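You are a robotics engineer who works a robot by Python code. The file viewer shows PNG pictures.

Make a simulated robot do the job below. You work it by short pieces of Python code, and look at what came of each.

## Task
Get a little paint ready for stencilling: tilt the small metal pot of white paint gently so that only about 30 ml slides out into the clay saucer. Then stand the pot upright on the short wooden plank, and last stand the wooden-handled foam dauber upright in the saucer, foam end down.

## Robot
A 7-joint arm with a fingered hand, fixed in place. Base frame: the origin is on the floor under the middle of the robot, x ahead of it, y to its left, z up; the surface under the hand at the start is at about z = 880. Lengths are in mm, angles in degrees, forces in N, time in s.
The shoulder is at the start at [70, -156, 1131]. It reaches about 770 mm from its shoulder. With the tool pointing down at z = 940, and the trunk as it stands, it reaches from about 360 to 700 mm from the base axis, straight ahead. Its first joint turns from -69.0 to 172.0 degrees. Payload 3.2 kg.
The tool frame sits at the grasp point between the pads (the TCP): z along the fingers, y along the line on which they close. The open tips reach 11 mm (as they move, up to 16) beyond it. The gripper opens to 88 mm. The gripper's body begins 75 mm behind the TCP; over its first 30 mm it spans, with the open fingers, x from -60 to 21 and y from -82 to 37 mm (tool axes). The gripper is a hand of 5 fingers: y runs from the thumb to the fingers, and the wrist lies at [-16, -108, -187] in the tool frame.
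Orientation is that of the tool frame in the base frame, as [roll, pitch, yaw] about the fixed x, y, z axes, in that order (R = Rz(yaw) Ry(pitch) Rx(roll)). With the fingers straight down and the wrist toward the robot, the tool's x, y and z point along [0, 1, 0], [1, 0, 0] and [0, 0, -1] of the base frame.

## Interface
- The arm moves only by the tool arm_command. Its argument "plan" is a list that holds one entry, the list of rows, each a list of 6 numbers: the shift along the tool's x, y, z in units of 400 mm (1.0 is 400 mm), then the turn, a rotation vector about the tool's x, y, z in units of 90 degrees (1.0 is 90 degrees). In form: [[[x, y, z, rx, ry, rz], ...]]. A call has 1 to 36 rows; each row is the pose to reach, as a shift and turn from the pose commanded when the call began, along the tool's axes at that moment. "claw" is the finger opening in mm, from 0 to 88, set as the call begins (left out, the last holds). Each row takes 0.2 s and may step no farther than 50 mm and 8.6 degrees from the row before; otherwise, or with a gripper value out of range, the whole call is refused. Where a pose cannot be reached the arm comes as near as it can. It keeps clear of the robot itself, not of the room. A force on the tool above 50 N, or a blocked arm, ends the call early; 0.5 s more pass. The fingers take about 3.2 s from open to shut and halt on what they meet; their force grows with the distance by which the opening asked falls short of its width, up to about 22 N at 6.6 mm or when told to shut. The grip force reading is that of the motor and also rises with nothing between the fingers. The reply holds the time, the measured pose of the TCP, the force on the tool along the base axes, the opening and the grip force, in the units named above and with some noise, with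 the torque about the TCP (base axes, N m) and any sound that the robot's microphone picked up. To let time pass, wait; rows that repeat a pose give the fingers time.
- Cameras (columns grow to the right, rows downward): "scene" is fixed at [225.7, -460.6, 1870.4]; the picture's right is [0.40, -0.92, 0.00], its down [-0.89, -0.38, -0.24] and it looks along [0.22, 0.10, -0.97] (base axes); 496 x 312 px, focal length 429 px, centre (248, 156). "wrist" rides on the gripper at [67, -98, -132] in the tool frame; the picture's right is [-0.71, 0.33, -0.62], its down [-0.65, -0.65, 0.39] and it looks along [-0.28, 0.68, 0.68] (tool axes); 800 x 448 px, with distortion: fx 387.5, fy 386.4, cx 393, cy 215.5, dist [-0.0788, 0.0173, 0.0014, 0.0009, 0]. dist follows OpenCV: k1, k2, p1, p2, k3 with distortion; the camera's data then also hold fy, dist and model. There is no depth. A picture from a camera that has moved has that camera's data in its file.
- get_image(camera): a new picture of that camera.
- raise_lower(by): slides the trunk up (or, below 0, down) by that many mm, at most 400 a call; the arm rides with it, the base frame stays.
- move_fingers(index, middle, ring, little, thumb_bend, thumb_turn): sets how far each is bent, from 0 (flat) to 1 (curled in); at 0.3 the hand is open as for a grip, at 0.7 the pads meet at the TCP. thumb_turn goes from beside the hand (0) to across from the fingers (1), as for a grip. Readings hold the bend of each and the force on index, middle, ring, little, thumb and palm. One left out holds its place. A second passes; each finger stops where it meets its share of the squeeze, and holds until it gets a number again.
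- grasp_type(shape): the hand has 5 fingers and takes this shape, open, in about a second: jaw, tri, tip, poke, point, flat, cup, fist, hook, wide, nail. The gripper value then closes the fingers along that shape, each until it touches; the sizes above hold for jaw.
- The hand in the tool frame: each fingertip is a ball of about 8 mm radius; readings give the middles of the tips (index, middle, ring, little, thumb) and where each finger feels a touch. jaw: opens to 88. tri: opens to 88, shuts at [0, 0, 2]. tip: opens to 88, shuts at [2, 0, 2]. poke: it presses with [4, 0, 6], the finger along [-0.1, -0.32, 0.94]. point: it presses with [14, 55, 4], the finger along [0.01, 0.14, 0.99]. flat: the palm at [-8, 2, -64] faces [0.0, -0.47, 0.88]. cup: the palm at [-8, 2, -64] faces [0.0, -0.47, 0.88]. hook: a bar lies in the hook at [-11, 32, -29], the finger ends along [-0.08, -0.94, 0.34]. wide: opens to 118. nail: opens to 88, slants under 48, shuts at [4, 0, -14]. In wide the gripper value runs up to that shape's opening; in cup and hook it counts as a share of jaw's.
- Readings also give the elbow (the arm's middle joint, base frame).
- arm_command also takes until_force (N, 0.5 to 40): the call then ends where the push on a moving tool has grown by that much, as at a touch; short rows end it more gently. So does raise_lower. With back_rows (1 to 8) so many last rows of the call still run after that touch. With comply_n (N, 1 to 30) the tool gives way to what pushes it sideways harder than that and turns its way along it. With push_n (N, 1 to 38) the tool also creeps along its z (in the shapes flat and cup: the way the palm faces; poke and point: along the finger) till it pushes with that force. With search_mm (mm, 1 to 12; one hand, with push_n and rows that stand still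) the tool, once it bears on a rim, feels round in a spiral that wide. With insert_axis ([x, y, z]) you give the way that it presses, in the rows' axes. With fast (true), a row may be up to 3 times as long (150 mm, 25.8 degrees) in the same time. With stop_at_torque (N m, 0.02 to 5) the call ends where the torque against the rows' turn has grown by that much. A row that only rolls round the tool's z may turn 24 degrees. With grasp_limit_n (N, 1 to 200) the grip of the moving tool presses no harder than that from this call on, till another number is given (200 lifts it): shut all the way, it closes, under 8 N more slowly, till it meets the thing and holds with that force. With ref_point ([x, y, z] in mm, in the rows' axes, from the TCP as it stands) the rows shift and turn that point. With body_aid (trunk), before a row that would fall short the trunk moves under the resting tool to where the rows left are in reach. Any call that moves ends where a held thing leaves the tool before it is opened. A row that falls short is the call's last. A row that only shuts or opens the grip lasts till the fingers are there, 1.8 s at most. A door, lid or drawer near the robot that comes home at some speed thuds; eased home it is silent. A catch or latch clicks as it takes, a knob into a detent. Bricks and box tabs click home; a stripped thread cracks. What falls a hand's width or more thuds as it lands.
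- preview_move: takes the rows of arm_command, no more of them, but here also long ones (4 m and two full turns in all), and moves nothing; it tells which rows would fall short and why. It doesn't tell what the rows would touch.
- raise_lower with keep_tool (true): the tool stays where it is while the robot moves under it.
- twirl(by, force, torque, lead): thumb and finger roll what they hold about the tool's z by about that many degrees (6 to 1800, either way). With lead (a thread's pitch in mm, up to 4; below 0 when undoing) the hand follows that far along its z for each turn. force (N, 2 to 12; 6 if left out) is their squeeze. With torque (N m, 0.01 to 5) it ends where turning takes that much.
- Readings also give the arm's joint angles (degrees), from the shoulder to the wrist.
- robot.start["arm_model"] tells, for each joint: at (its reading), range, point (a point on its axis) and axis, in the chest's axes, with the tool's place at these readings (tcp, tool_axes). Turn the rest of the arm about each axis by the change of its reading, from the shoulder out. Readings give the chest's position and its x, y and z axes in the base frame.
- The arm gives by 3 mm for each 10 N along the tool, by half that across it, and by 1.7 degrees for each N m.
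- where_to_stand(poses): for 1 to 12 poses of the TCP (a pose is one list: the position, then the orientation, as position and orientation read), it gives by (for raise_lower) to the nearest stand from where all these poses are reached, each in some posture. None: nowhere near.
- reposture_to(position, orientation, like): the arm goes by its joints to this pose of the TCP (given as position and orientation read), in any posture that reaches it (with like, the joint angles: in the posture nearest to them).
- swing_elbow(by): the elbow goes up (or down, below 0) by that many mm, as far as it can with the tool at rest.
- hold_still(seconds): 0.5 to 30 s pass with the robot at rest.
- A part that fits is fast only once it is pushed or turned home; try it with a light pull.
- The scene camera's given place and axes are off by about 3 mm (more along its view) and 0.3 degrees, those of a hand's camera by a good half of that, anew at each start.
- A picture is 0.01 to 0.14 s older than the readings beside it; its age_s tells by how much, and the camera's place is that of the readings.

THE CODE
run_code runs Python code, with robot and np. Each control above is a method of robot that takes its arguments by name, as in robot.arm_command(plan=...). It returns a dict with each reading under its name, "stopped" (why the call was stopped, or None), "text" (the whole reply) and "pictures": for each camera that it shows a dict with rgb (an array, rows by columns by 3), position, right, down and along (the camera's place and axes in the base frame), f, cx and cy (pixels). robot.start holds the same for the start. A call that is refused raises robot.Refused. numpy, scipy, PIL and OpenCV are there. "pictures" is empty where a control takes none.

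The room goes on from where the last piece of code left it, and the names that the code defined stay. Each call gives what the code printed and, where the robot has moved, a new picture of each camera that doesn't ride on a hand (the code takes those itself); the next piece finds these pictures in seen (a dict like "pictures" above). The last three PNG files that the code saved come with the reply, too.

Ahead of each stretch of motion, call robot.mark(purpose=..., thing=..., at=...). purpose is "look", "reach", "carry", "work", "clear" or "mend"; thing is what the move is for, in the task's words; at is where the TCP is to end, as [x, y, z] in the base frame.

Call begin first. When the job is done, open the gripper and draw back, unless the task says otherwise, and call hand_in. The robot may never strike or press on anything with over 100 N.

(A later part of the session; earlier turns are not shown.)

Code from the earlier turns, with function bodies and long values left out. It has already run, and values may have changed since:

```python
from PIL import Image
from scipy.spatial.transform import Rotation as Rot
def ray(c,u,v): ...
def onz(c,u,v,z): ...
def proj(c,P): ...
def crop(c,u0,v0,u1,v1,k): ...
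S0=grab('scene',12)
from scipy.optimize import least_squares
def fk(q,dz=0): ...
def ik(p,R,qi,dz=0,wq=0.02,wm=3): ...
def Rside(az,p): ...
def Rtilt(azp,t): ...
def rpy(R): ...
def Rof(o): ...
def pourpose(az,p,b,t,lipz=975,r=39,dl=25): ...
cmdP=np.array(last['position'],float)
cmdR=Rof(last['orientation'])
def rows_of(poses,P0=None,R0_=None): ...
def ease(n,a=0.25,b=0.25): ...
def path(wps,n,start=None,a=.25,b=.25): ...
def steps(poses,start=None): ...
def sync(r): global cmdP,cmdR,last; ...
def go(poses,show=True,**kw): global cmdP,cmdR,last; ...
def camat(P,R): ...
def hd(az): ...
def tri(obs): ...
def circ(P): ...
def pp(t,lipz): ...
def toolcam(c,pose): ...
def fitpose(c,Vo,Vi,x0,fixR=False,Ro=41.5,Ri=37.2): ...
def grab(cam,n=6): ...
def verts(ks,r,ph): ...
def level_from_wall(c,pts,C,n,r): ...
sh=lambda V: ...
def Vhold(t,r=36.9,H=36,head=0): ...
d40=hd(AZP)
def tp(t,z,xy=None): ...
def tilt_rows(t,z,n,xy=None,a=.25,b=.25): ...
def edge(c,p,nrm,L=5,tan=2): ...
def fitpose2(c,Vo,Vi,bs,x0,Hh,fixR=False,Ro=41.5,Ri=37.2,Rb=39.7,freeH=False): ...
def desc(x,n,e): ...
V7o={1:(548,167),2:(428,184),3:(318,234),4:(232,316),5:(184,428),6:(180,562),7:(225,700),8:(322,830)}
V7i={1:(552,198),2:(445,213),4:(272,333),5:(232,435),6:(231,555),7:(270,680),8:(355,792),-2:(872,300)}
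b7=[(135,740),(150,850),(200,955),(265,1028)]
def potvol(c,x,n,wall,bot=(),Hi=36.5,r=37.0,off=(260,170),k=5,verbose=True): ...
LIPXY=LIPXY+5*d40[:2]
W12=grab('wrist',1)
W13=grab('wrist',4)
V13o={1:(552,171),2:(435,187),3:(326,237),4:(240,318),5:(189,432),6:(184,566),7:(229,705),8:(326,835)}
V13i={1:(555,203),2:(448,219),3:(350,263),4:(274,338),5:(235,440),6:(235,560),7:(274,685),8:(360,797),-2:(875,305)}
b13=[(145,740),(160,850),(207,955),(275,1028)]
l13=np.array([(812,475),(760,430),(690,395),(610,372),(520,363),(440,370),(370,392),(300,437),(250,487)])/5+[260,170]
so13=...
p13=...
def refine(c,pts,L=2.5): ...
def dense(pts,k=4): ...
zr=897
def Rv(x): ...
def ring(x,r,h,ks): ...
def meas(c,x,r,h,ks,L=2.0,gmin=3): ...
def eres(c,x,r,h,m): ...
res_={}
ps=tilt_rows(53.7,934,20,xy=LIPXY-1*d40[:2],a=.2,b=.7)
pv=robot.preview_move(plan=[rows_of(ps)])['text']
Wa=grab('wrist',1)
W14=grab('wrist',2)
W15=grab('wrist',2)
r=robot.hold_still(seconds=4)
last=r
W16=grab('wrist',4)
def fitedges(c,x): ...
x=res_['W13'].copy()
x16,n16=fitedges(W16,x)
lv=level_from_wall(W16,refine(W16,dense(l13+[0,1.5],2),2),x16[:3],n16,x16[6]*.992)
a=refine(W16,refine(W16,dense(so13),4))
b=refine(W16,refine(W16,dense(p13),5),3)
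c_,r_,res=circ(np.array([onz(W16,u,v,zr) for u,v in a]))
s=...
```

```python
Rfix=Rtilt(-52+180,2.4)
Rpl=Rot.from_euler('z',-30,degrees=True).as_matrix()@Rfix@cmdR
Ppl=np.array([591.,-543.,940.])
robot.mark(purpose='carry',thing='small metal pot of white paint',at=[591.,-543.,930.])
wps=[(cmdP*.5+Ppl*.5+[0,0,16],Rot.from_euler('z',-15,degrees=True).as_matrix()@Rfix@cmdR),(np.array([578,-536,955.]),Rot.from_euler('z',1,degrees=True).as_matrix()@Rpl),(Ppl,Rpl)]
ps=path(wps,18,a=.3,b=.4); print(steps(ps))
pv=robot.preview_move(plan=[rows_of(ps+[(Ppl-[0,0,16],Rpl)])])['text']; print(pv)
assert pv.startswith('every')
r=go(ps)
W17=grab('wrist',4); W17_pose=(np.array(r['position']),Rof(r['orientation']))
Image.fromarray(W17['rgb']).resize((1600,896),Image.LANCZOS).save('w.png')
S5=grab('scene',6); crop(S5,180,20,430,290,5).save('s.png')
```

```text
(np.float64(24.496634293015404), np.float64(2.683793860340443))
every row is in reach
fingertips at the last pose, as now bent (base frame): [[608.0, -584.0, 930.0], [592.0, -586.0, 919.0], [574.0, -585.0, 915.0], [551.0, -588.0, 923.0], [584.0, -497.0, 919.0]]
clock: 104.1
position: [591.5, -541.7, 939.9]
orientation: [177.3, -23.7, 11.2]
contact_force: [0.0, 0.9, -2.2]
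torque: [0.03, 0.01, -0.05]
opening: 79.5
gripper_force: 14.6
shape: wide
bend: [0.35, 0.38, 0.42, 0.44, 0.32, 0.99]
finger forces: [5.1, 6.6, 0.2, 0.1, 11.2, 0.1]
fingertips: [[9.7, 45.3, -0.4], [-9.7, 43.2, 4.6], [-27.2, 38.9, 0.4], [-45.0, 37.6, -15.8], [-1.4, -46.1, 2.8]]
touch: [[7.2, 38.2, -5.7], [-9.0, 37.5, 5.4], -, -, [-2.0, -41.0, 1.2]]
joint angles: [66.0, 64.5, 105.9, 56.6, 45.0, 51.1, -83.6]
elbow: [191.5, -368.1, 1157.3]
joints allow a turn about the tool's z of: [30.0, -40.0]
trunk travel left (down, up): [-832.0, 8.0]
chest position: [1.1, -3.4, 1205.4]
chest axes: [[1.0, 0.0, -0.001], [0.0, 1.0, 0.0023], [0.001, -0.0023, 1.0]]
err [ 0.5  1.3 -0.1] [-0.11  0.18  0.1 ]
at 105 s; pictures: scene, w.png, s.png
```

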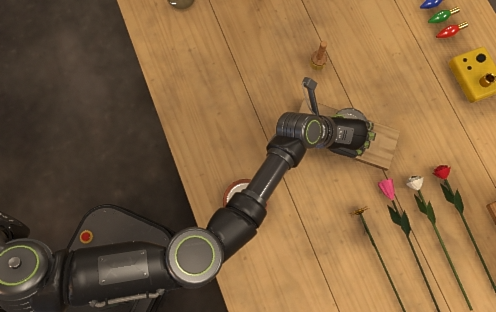

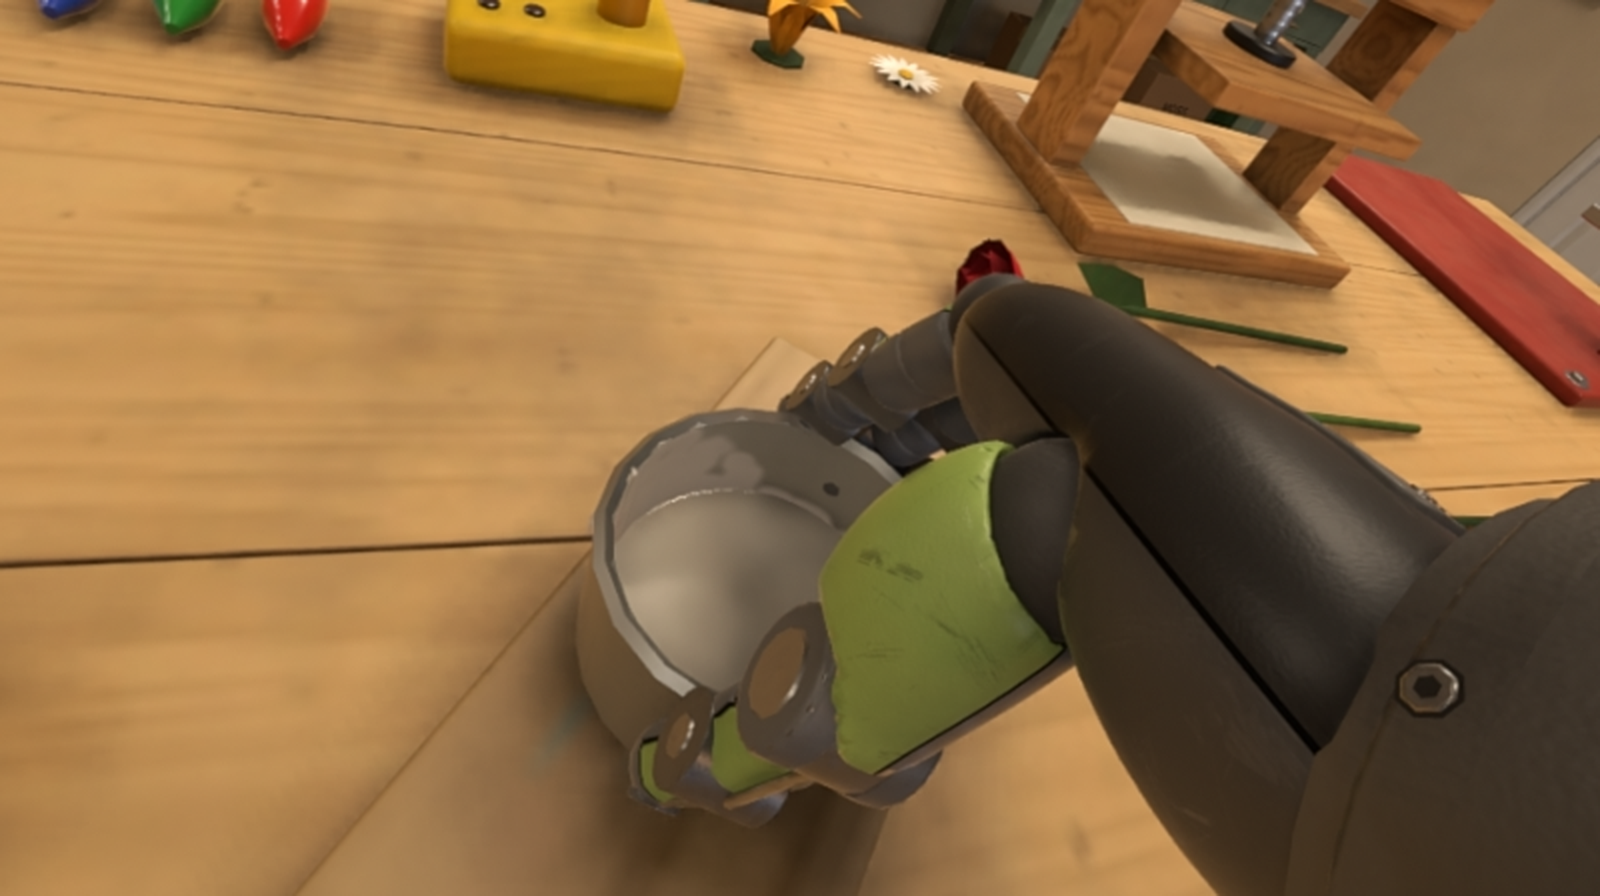

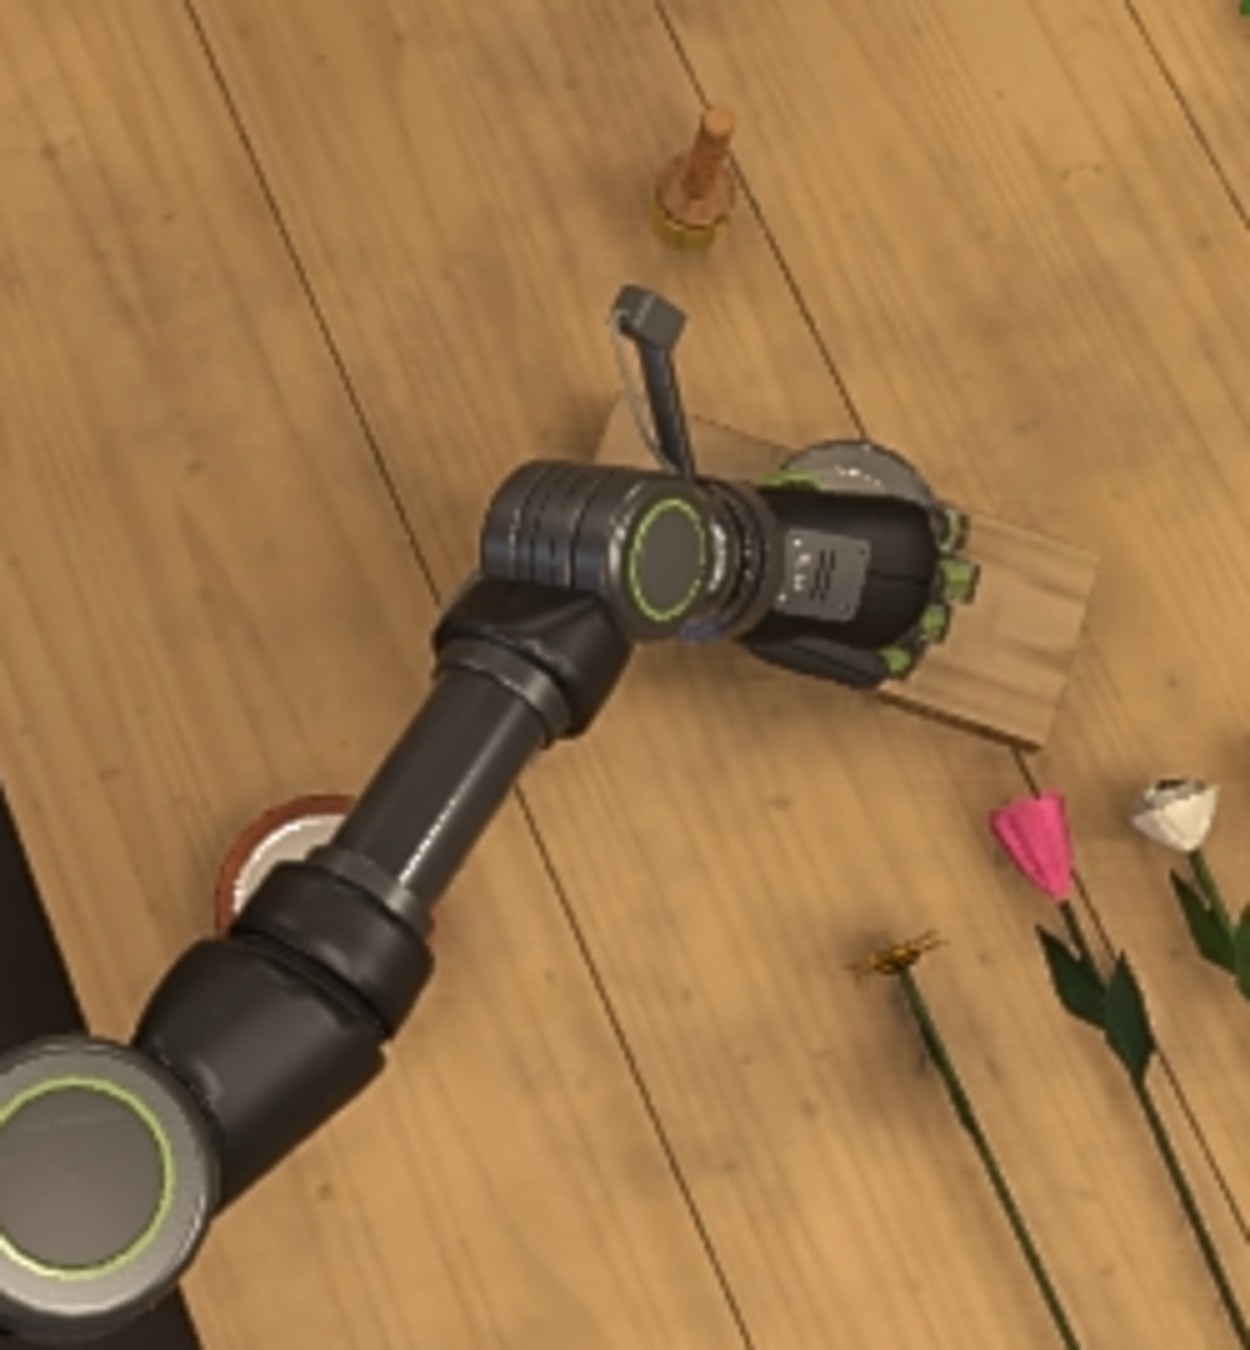

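```python
far=np.array([onz(W17,u/2,v/2,898.5) for u,v in ((778,338),(575,568),(298,893))]); near=np.array([onz(W17,u/2,v/2,898.5) for u,v in ((888,812),(860,890))])
print(far,near)
x=x16.copy(); x[:3]=np.array(last['position'])+[0,0,8]; x[3:5]=0; x[5]-=30
x17,n17=fitedges(W17,x)
ax=far[0]-far[2]; ax/=np.linalg.norm(ax); nrm=np.array([-ax[1],ax[0],0])
df=(far.mean(0)-x17[:3])@nrm; dn_=(near.mean(0)-x17[:3])@nrm; print(df,dn_)
shift=np.clip((df+dn_)/2,-4,4)*nrm
robot.mark(purpose='carry',thing='small metal pot of white paint',at=[float(v) for v in Ppl+shift-[0,0,10]])
ps=[(Ppl+shift*min(1,(i+1)/3)-[0,0,dz],Rpl) for i,dz in enumerate((2,4,6,7.5,9,10.5,12,13.5,15,16.5))]
r=go(ps,until_force=2.5)
W18=grab('wrist',2); Image.fromarray(W18['rgb']).save('w.png')
```

```text
[[ 645.84 -661.03  898.5 ]
 [ 638.56 -534.91  898.5 ]
 [ 632.49 -444.26  898.5 ]] [[ 537.5  -529.82  898.5 ]
 [ 536.06 -509.95  898.5 ]]
[ 592.49 -541.14  948.79] tilt 0.5 dir -80 Ri 37.45 0.32 70
46.03877562912206 -54.305412030579326
clock: 106.7
position: [588.8, -543.0, 932.3]
orientation: [177.2, -23.7, 11.1]
contact_force: [-0.2, 0.0, -1.6]
torque: [-0.04, 0.01, -0.02]
opening: 79.5
gripper_force: 15.1
shape: wide
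bend: [0.35, 0.38, 0.42, 0.44, 0.32, 0.99]
finger forces: [5.1, 6.5, 0.1, 0.0, 11.1, 0.1]
fingertips: [[9.7, 45.3, -0.4], [-9.7, 43.2, 4.6], [-27.2, 38.9, 0.4], [-45.0, 37.6, -15.8], [-1.4, -46.1, 2.8]]
touch: [[6.7, 38.5, -5.4], [-8.9, 37.8, 5.0], -, -, [-2.2, -40.6, 0.7]]
joint angles: [65.2, 64.9, 105.2, 56.9, 44.9, 50.0, -82.5]
elbow: [191.6, -369.3, 1158.8]
joints allow a turn about the tool's z of: [30.0, -40.0]
trunk travel left (down, up): [-831.0, 9.0]
chest position: [0.9, -3.3, 1205.4]
chest axes: [[1.0, 0.0, -0.0008], [0.0, 1.0, 0.0022], [0.0008, -0.0022, 1.0]]
stopped in row 7: the force on the tool changed by as much as was asked; the commanded pose now lies on the row's line, as far along as the tool got
err [1.79 0.25 8.8 ] [-0.2   0.16 -0.04]
RESYNC stopped in row 7: the force on the tool changed by as much as was asked; the commanded pose now lies on the row's line, as far along as the tool got
at 107 s; pictures: scene, w.png
```

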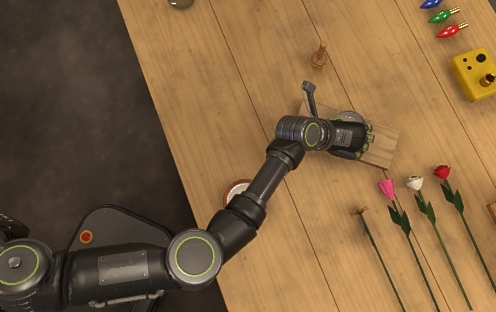

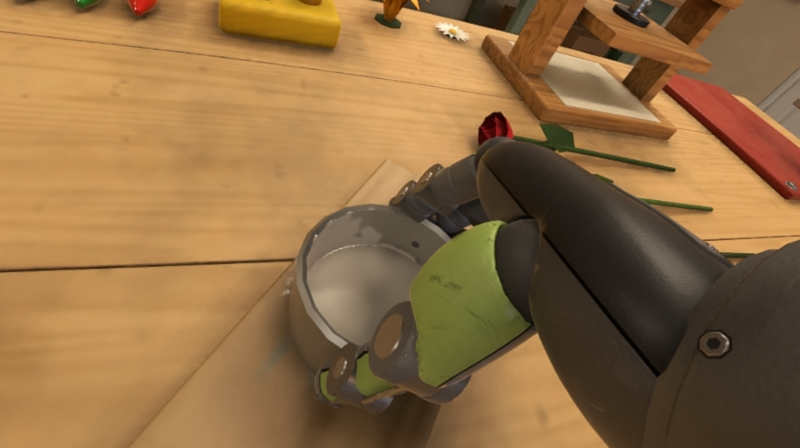

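```python
P=cmdP.copy(); R=cmdR.copy()
r=go([(P-[0,0,.8],R),(P-[0,0,1.6],R),(P-[0,0,1.6],R),(P-[0,0,1.6],R),(P-[0,0,1.6],R)])
W18=grab('wrist',2); crop(W18,230,180,470,420,4).save('w.png')
# dauber from the scene camera
off=np.array([-4,8,0])
base_c=onz(S0,294+430/18,30+590/18,876); print('base',base_c+off)
for nm,(u,v) in (('disc',(452,505)),('top',(537,250))):
    s=least_squares(lambda z:(onz(S0,294+u/18,30+v/18,z[0])-base_c)[:2],[950]); print(nm,s.x-876,s.fun)
dep=(base_c-S0['position'])@S0['along']; print('foam dia',286/18*dep/428.6,'handle',110/18*(dep-95)/428.6)
```

```text
clock: 108.1
position: [588.5, -542.7, 932.0]
orientation: [177.2, -23.7, 11.1]
contact_force: [0.0, 0.3, 2.1]
mean force: [0.24, 0.78, 1.98]
torque: [-0.03, -0.02, 0.01]
opening: 79.5
gripper_force: 14.8
shape: wide
bend: [0.35, 0.38, 0.42, 0.44, 0.32, 0.99]
finger forces: [5.8, 6.3, 0.1, 0.0, 11.4, 0.1]
fingertips: [[9.7, 45.3, -0.4], [-9.7, 43.2, 4.6], [-27.2, 38.9, 0.4], [-45.0, 37.6, -15.8], [-0.2, -46.2, 3.4]]
touch: [[6.7, 39.1, -6.1], [-8.8, 38.0, 4.9], -, -, [-2.0, -41.0, 1.4]]
joint angles: [65.1, 64.8, 105.1, 56.8, 44.9, 49.8, -82.5]
elbow: [191.6, -369.3, 1158.8]
joints allow a turn about the tool's z of: [30.0, -40.0]
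trunk travel left (down, up): [-831.0, 9.0]
chest position: [1.2, -2.5, 1205.4]
chest axes: [[1.0, 0.0001, -0.0005], [-0.0001, 1.0, 0.0016], [0.0005, -0.0016, 1.0]]
err [-0.3  0.3  1.3] [0. 0. 0.]
base [ 745.9  -419.59  876.  ]
disc [25.] [-0.06  0.97]
top [95.14] [-0.09  1.33]
foam dia 40.23229055424756 handle 14.119418578472
at 108 s; pictures: scene, w.png
```

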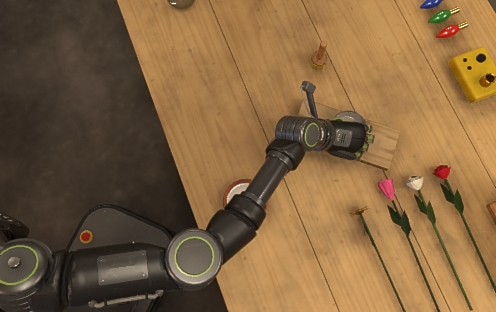

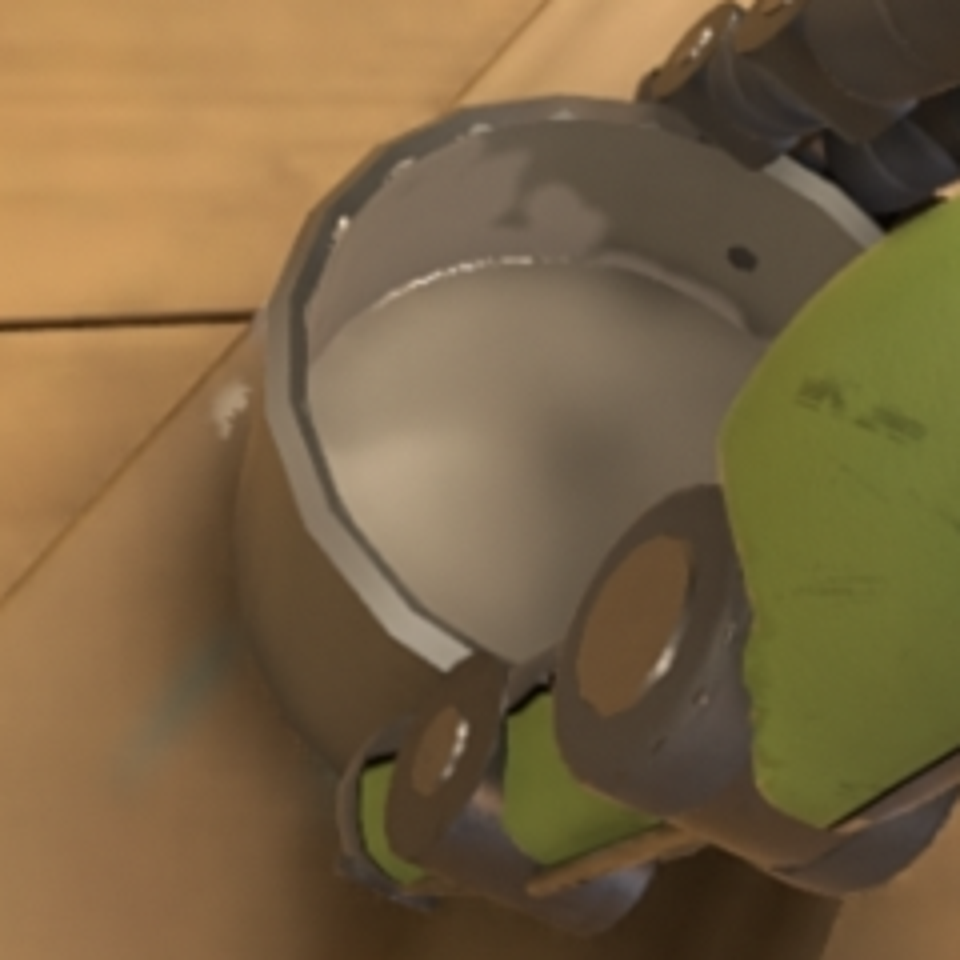

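```python
np.set_printoptions(precision=1)
dau=np.array([745,-420,955.]); AD=6; Rd=Rside(AD,20)
pred=dau-62*hd(AD)+[0,0,14]
q=np.array(last['joint angles'])
for n,P_,R_,dz in (('pre',pred,Rd,75),('pre',pred,Rd,-15),('grasp',dau,Rd,-15),('mid',np.array([540,-390,1010.]),Rside(22,20),-15),('over',np.array([346,-392,1000.]),Rside(38,20),-15),('in',np.array([346,-392,959.]),Rside(38,20),-15),('away',np.array([346,-392,990.])-70*hd(38),Rside(38,20),-15)):
    q,e=ik(P_,R_,q,dz); print(n,q,round(e,1),fk(q,dz)[2][3],fk(q,dz)[2][5])
P=cmdP.copy(); R=cmdR.copy()
def mixR(A,B,s): return Rot.from_rotvec(s*Rot.from_matrix(B@A.T).as_rotvec()).as_matrix()@A
wps=[(P+[0,1,42],R),(np.array([618,-500,998.]),mixR(R,Rd,.3)),(np.array([664,-444,990.]),mixR(R,Rd,.8)),(pred,Rd)]
ps=path(wps,16); print(steps(ps))
hp=np.array([[8,58,-5],[-9,59,-1],[-27,59,-4],[-47,53,-25],[0,-58,0],[-53,45,-45],[-53,25,-70],[-53,-20,-100],[-50,-60,-119]])
for P_,R_ in ps:
    Q=hp@R_.T+P_; dr=np.maximum(np.linalg.norm(Q[:,:2]-[589.5,-542],axis=1)-41.5,0); dzz=np.maximum(Q[:,2]-941,0)
    print(P_,'pot clearance',(np.hypot(dr,dzz)-8).min().round(1),'low',(Q[:,2].min()-8).round(1))
print(robot.preview_move(plan=[rows_of(ps)])['text'])
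```

```text
pre [ 56.6  56.2 104.9  64.1 -10.   38.2  -0.3] 0.0 [ 207.9 -346.8 1125. ] [ 492.  -338.2 1017.6]
pre [ 70.   64.5  99.3  75.7   5.8  42.8 -13.7] 0.0 [ 195.4 -367.7 1076.7] [ 492.  -338.2 1017.6]
grasp [ 74.7  45.5  94.4  47.5   7.2  33.7 -14.3] 0.0 [ 257.4 -313.2 1068.5] [ 553.6 -331.8 1003.6]
mid [ 76.1 103.8  91.  117.7   7.2  30.2 -14.6] 0.0 [  38.9 -403.4 1125.8] [ 331.7 -357.9 1058.6]
over [ 64.3 147.   83.  131.9  42.  -20.6 -58.1] 0.2 [-105.8 -314.1 1198.2] [ 137.1 -418.7 1048.5]
in [ 49.6 138.8  81.8 128.8  69.3 -32.2 -84.7] 0.1 [ -61.4 -339.8 1223.8] [ 137.  -418.6 1007.6]
away [ 19.2 145.6  87.2 122.8  74.4 -60.  -76. ] 0.2 [   6.3 -318.7 1295.7] [  81.8 -461.8 1038.5]
(np.float64(19.29618129921722), np.float64(5.251372349247138))
[ 588.8 -543.   934.4] pot clearance 7.6 low 921.9
[ 588.8 -542.9  944.7] pot clearance 7.7 low 932.2
[ 588.8 -542.6  958.6] pot clearance 13.9 low 946.0
[ 588.8 -542.1  971.4] pot clearance 24.3 low 958.8
[ 591.6 -537.5  981.3] pot clearance 31.6 low 968.1
[ 599.9 -525.3  990.2] pot clearance 34.5 low 975.2
[ 610.4 -510.4  996.4] pot clearance 37.9 low 978.9
[ 620.1 -497.2  998. ] pot clearance 37.4 low 978.4
[ 629.6 -484.7  997.4] pot clearance 34.7 low 975.7
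[ 639.7 -471.8  996. ] pot clearance 29.8 low 970.8
[ 650.  -459.4  994. ] pot clearance 23.0 low 964.0
[ 660.1 -448.1  991.3] pot clearance 16.6 low 956.8
[ 669.2 -438.8  986.8] pot clearance 15.5 low 948.5
[ 676.7 -432.   978.3] pot clearance 17.1 low 937.1
[ 681.6 -427.9  971.4] pot clearance 23.2 low 928.4
[ 683.3 -426.5  969. ] pot clearance 25.6 low 925.4
every row is in reach
fingertips at the last pose, as now bent (base frame): [[690.0, -470.0, 978.0], [687.0, -468.0, 959.0], [677.0, -465.0, 944.0], [656.0, -466.0, 933.0], [680.0, -379.0, 969.0]]
at 108 s; pictures: scene
```

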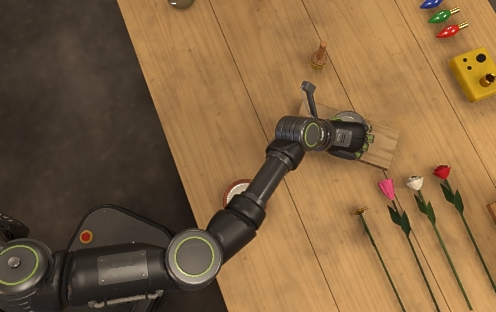

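```python
robot.mark(purpose='clear',thing='small metal pot of white paint',at=[float(v) for v in P+[0,2,50]])
r=go([(P,R)],claw=102,show=False); print(r['opening'],r['finger forces'],r['contact_force'])
assert r['opening']>95
r=go(path([(P+[1,3,50],R)],4),show=False); print(r['position'],r['finger forces'],r['contact_force'])
W19=grab('wrist',2)
robot.mark(purpose='reach',thing='wooden-handled foam dauber',at=[745.,-420.,955.])
wps=[(np.array([613,-492,1002.]),mixR(R,Rd,.3)),(np.array([657,-438,994.]),mixR(R,Rd,.8)),(pred,Rd)]
ps=path(wps,12); print(steps(ps))
r=go(ps,claw=60)
W20=grab('wrist',4); W20_pose=(np.array(r['position']),Rof(r['orientation']))
Image.fromarray(W20['rgb']).resize((1600,896),Image.LANCZOS).save('w.png')
S6=grab('scene',6); crop(S6,180,10,430,260,5).save('s.png')
crop(W20,240,220,440,420,6).save('a.png')
```

```text
102.2 [0.0, 0.0, 0.0, 0.0, 0.0, 0.0] [-0.6, 0.3, -0.3]
[588.4, -539.3, 981.0] [0.0, 0.0, 0.1, 0.0, 0.0, 0.0] [0.5, 0.1, -0.4]
(np.float64(18.175473442818895), np.float64(6.006246289175188))
clock: 115.4
position: [681.0, -425.7, 969.3]
orientation: [-179.8, -69.9, 6.0]
contact_force: [1.4, 0.9, 0.2]
torque: [0.03, -0.01, 0.02]
opening: 60.6
gripper_force: 0.0
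shape: wide
bend: [0.43, 0.43, 0.43, 0.43, 0.42, 0.99]
finger forces: [0.0, 0.0, 0.0, 0.0, 0.0, 0.0]
fingertips: [[9.2, 37.2, 1.4], [-10.6, 38.1, 3.5], [-27.2, 37.9, 0.2], [-45.2, 36.6, -15.0], [-0.2, -38.3, 3.3]]
joint angles: [54.0, 57.0, 109.1, 66.4, -10.0, 39.0, -3.0]
elbow: [203.7, -349.8, 1122.1]
joints allow a turn about the tool's z of: [90.0, -70.0]
trunk travel left (down, up): [-831.0, 9.0]
chest position: [1.2, -1.9, 1205.6]
chest axes: [[1.0, 0.0, -0.0008], [0.0, 1.0, 0.0019], [0.0008, -0.0019, 1.0]]
err [-2.3  0.8  0.3] [0.1 0.1 0.2]
at 115 s; pictures: scene, w.png, s.png, a.png
```

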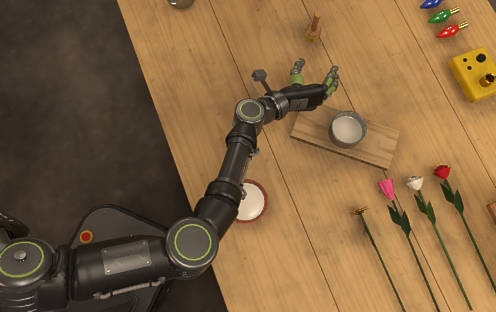

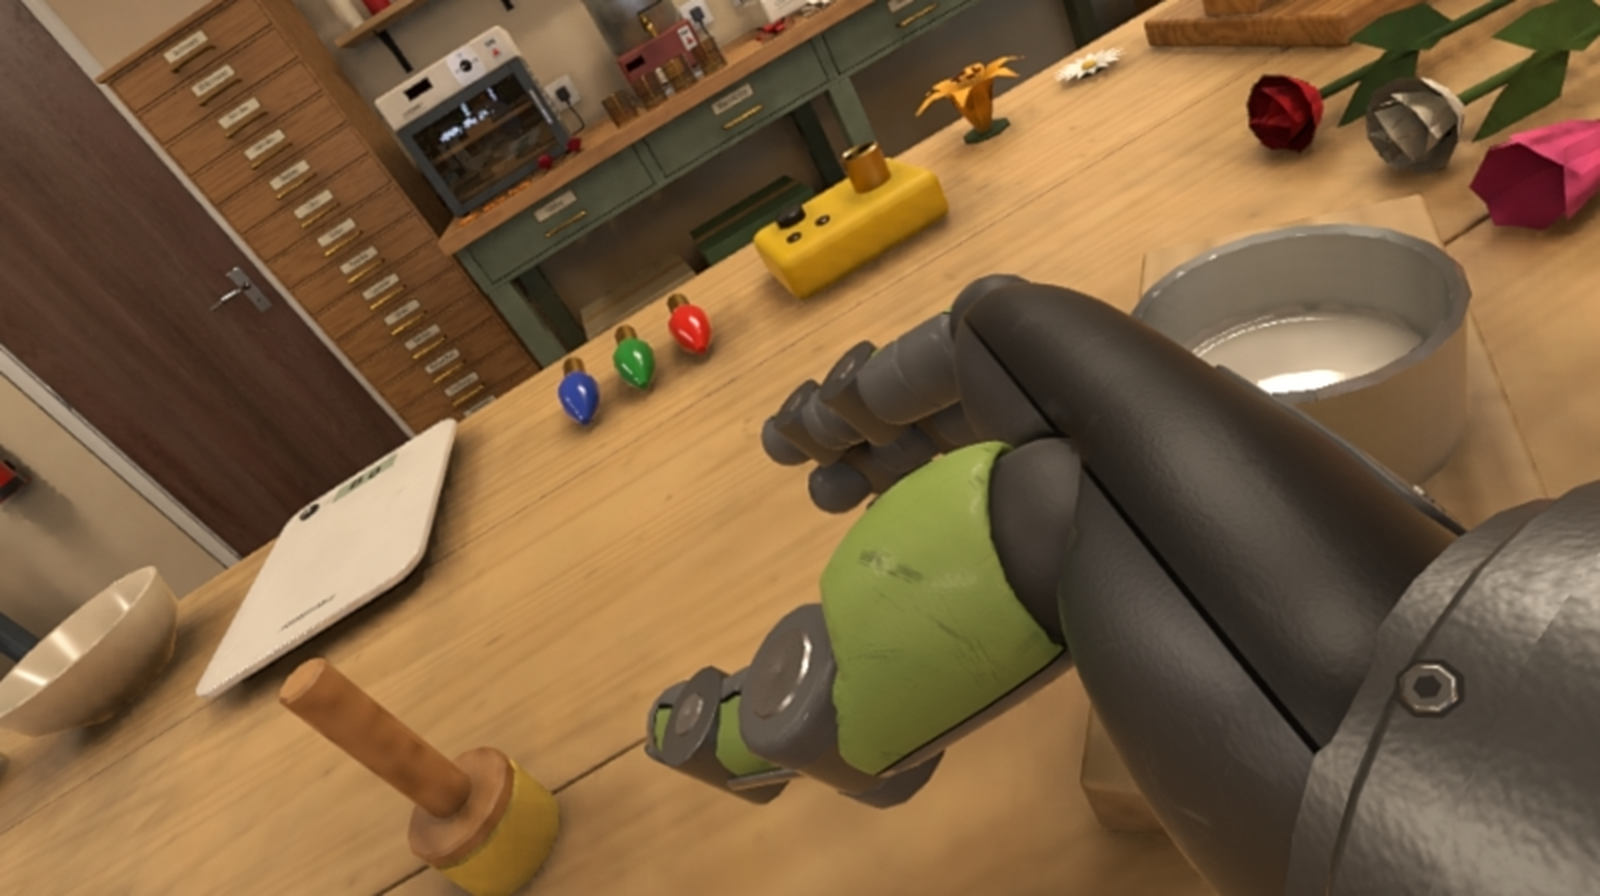

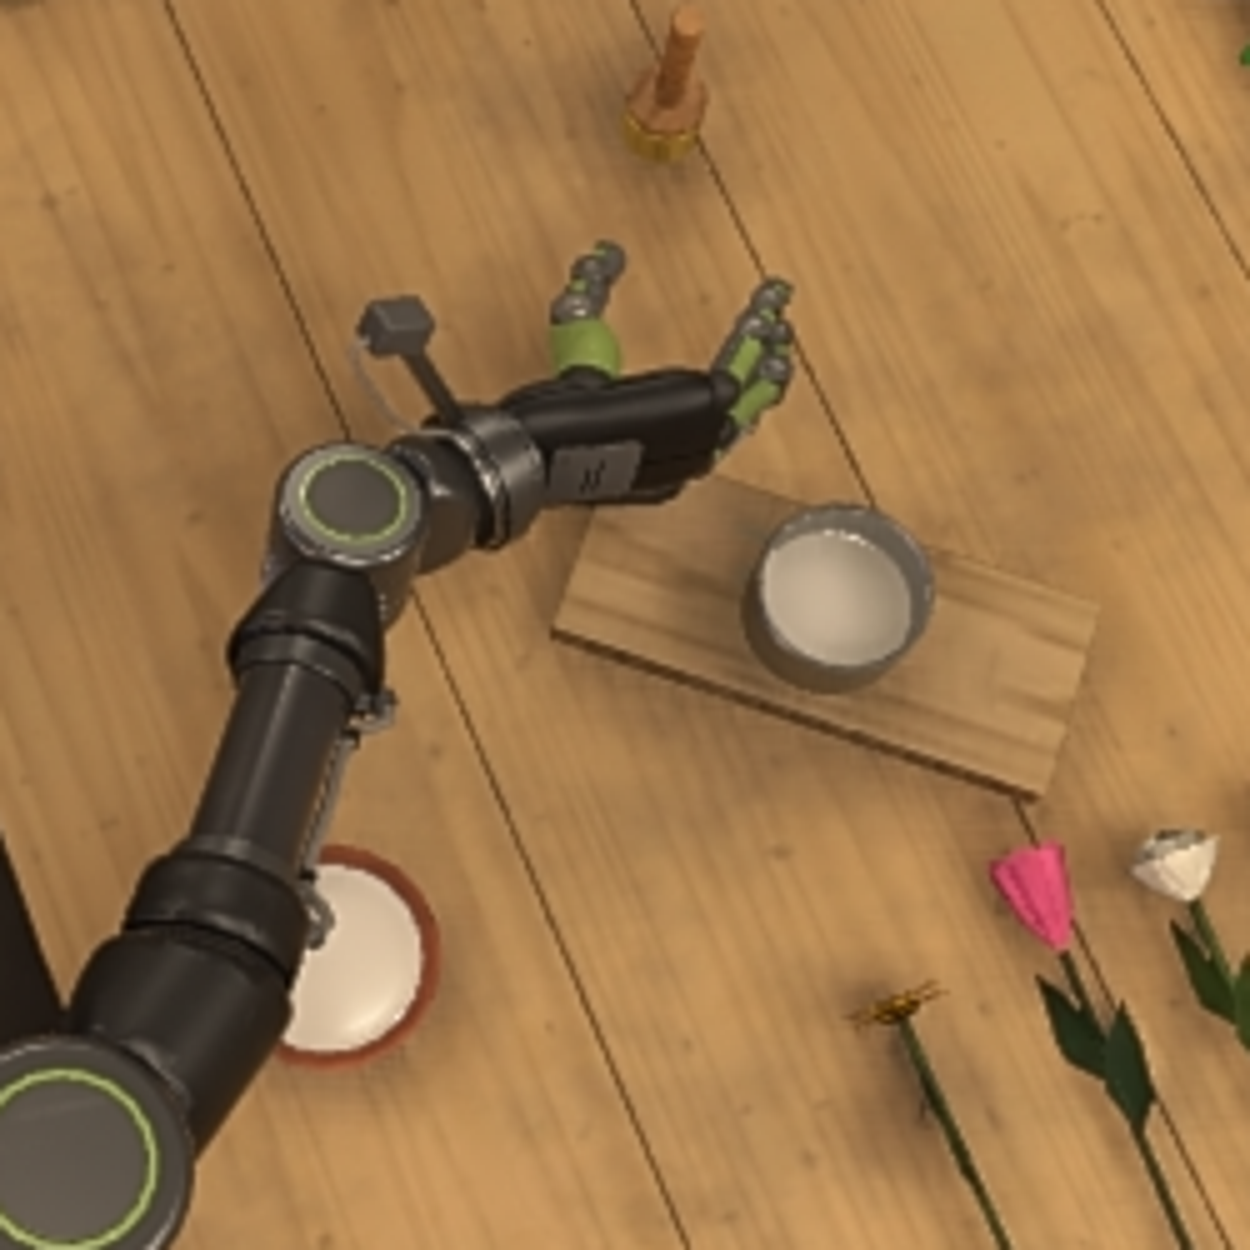

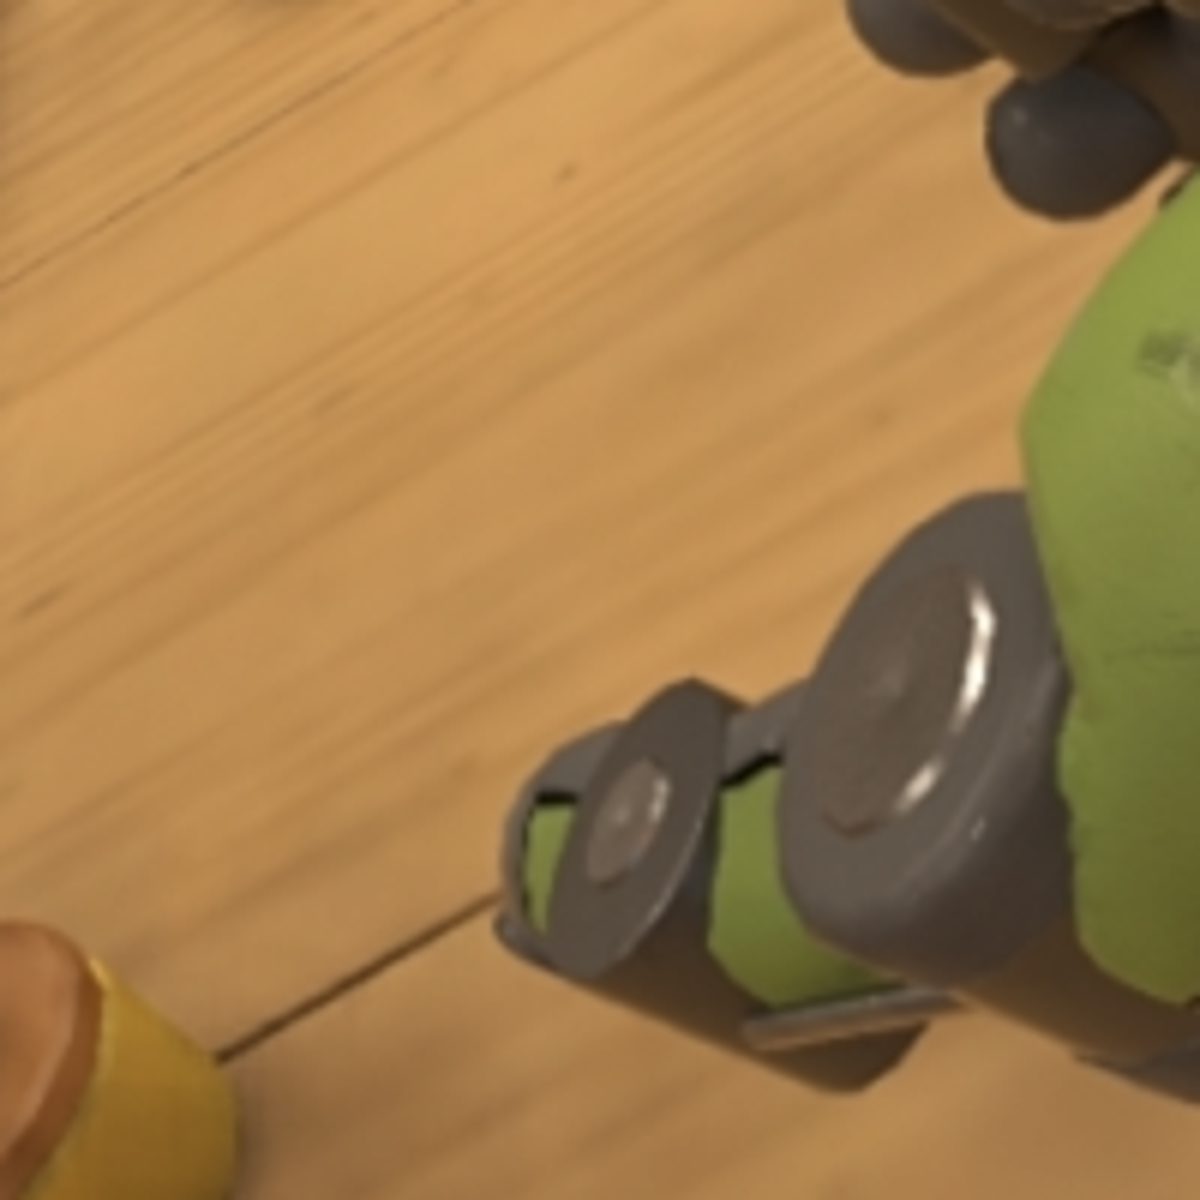

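```python
r=robot.hold_still(seconds=0.5); last=r; print(r['position'],r['orientation'])
W21=grab('wrist',4); S7=grab('scene',8)
crop(W21,120,308,300,448,7).save('a.png')
im=Image.new('RGB',(1800,900)); im.paste(crop(S6,290,2,340,52,18),(0,0)); im.paste(crop(S7,290,2,340,52,18),(900,0)); im.save('b.png')
im=Image.new('RGB',(992,1248)); im.paste(crop(S0,0,0,496,312,2),(0,0)); im.paste(crop(S7,0,0,496,312,2),(0,624)); im.save('c.png')
```

```text
[681.0, -425.7, 969.4] [180.0, -69.7, 6.2]
at 116 s; pictures: scene, a.png, b.png, c.png
```

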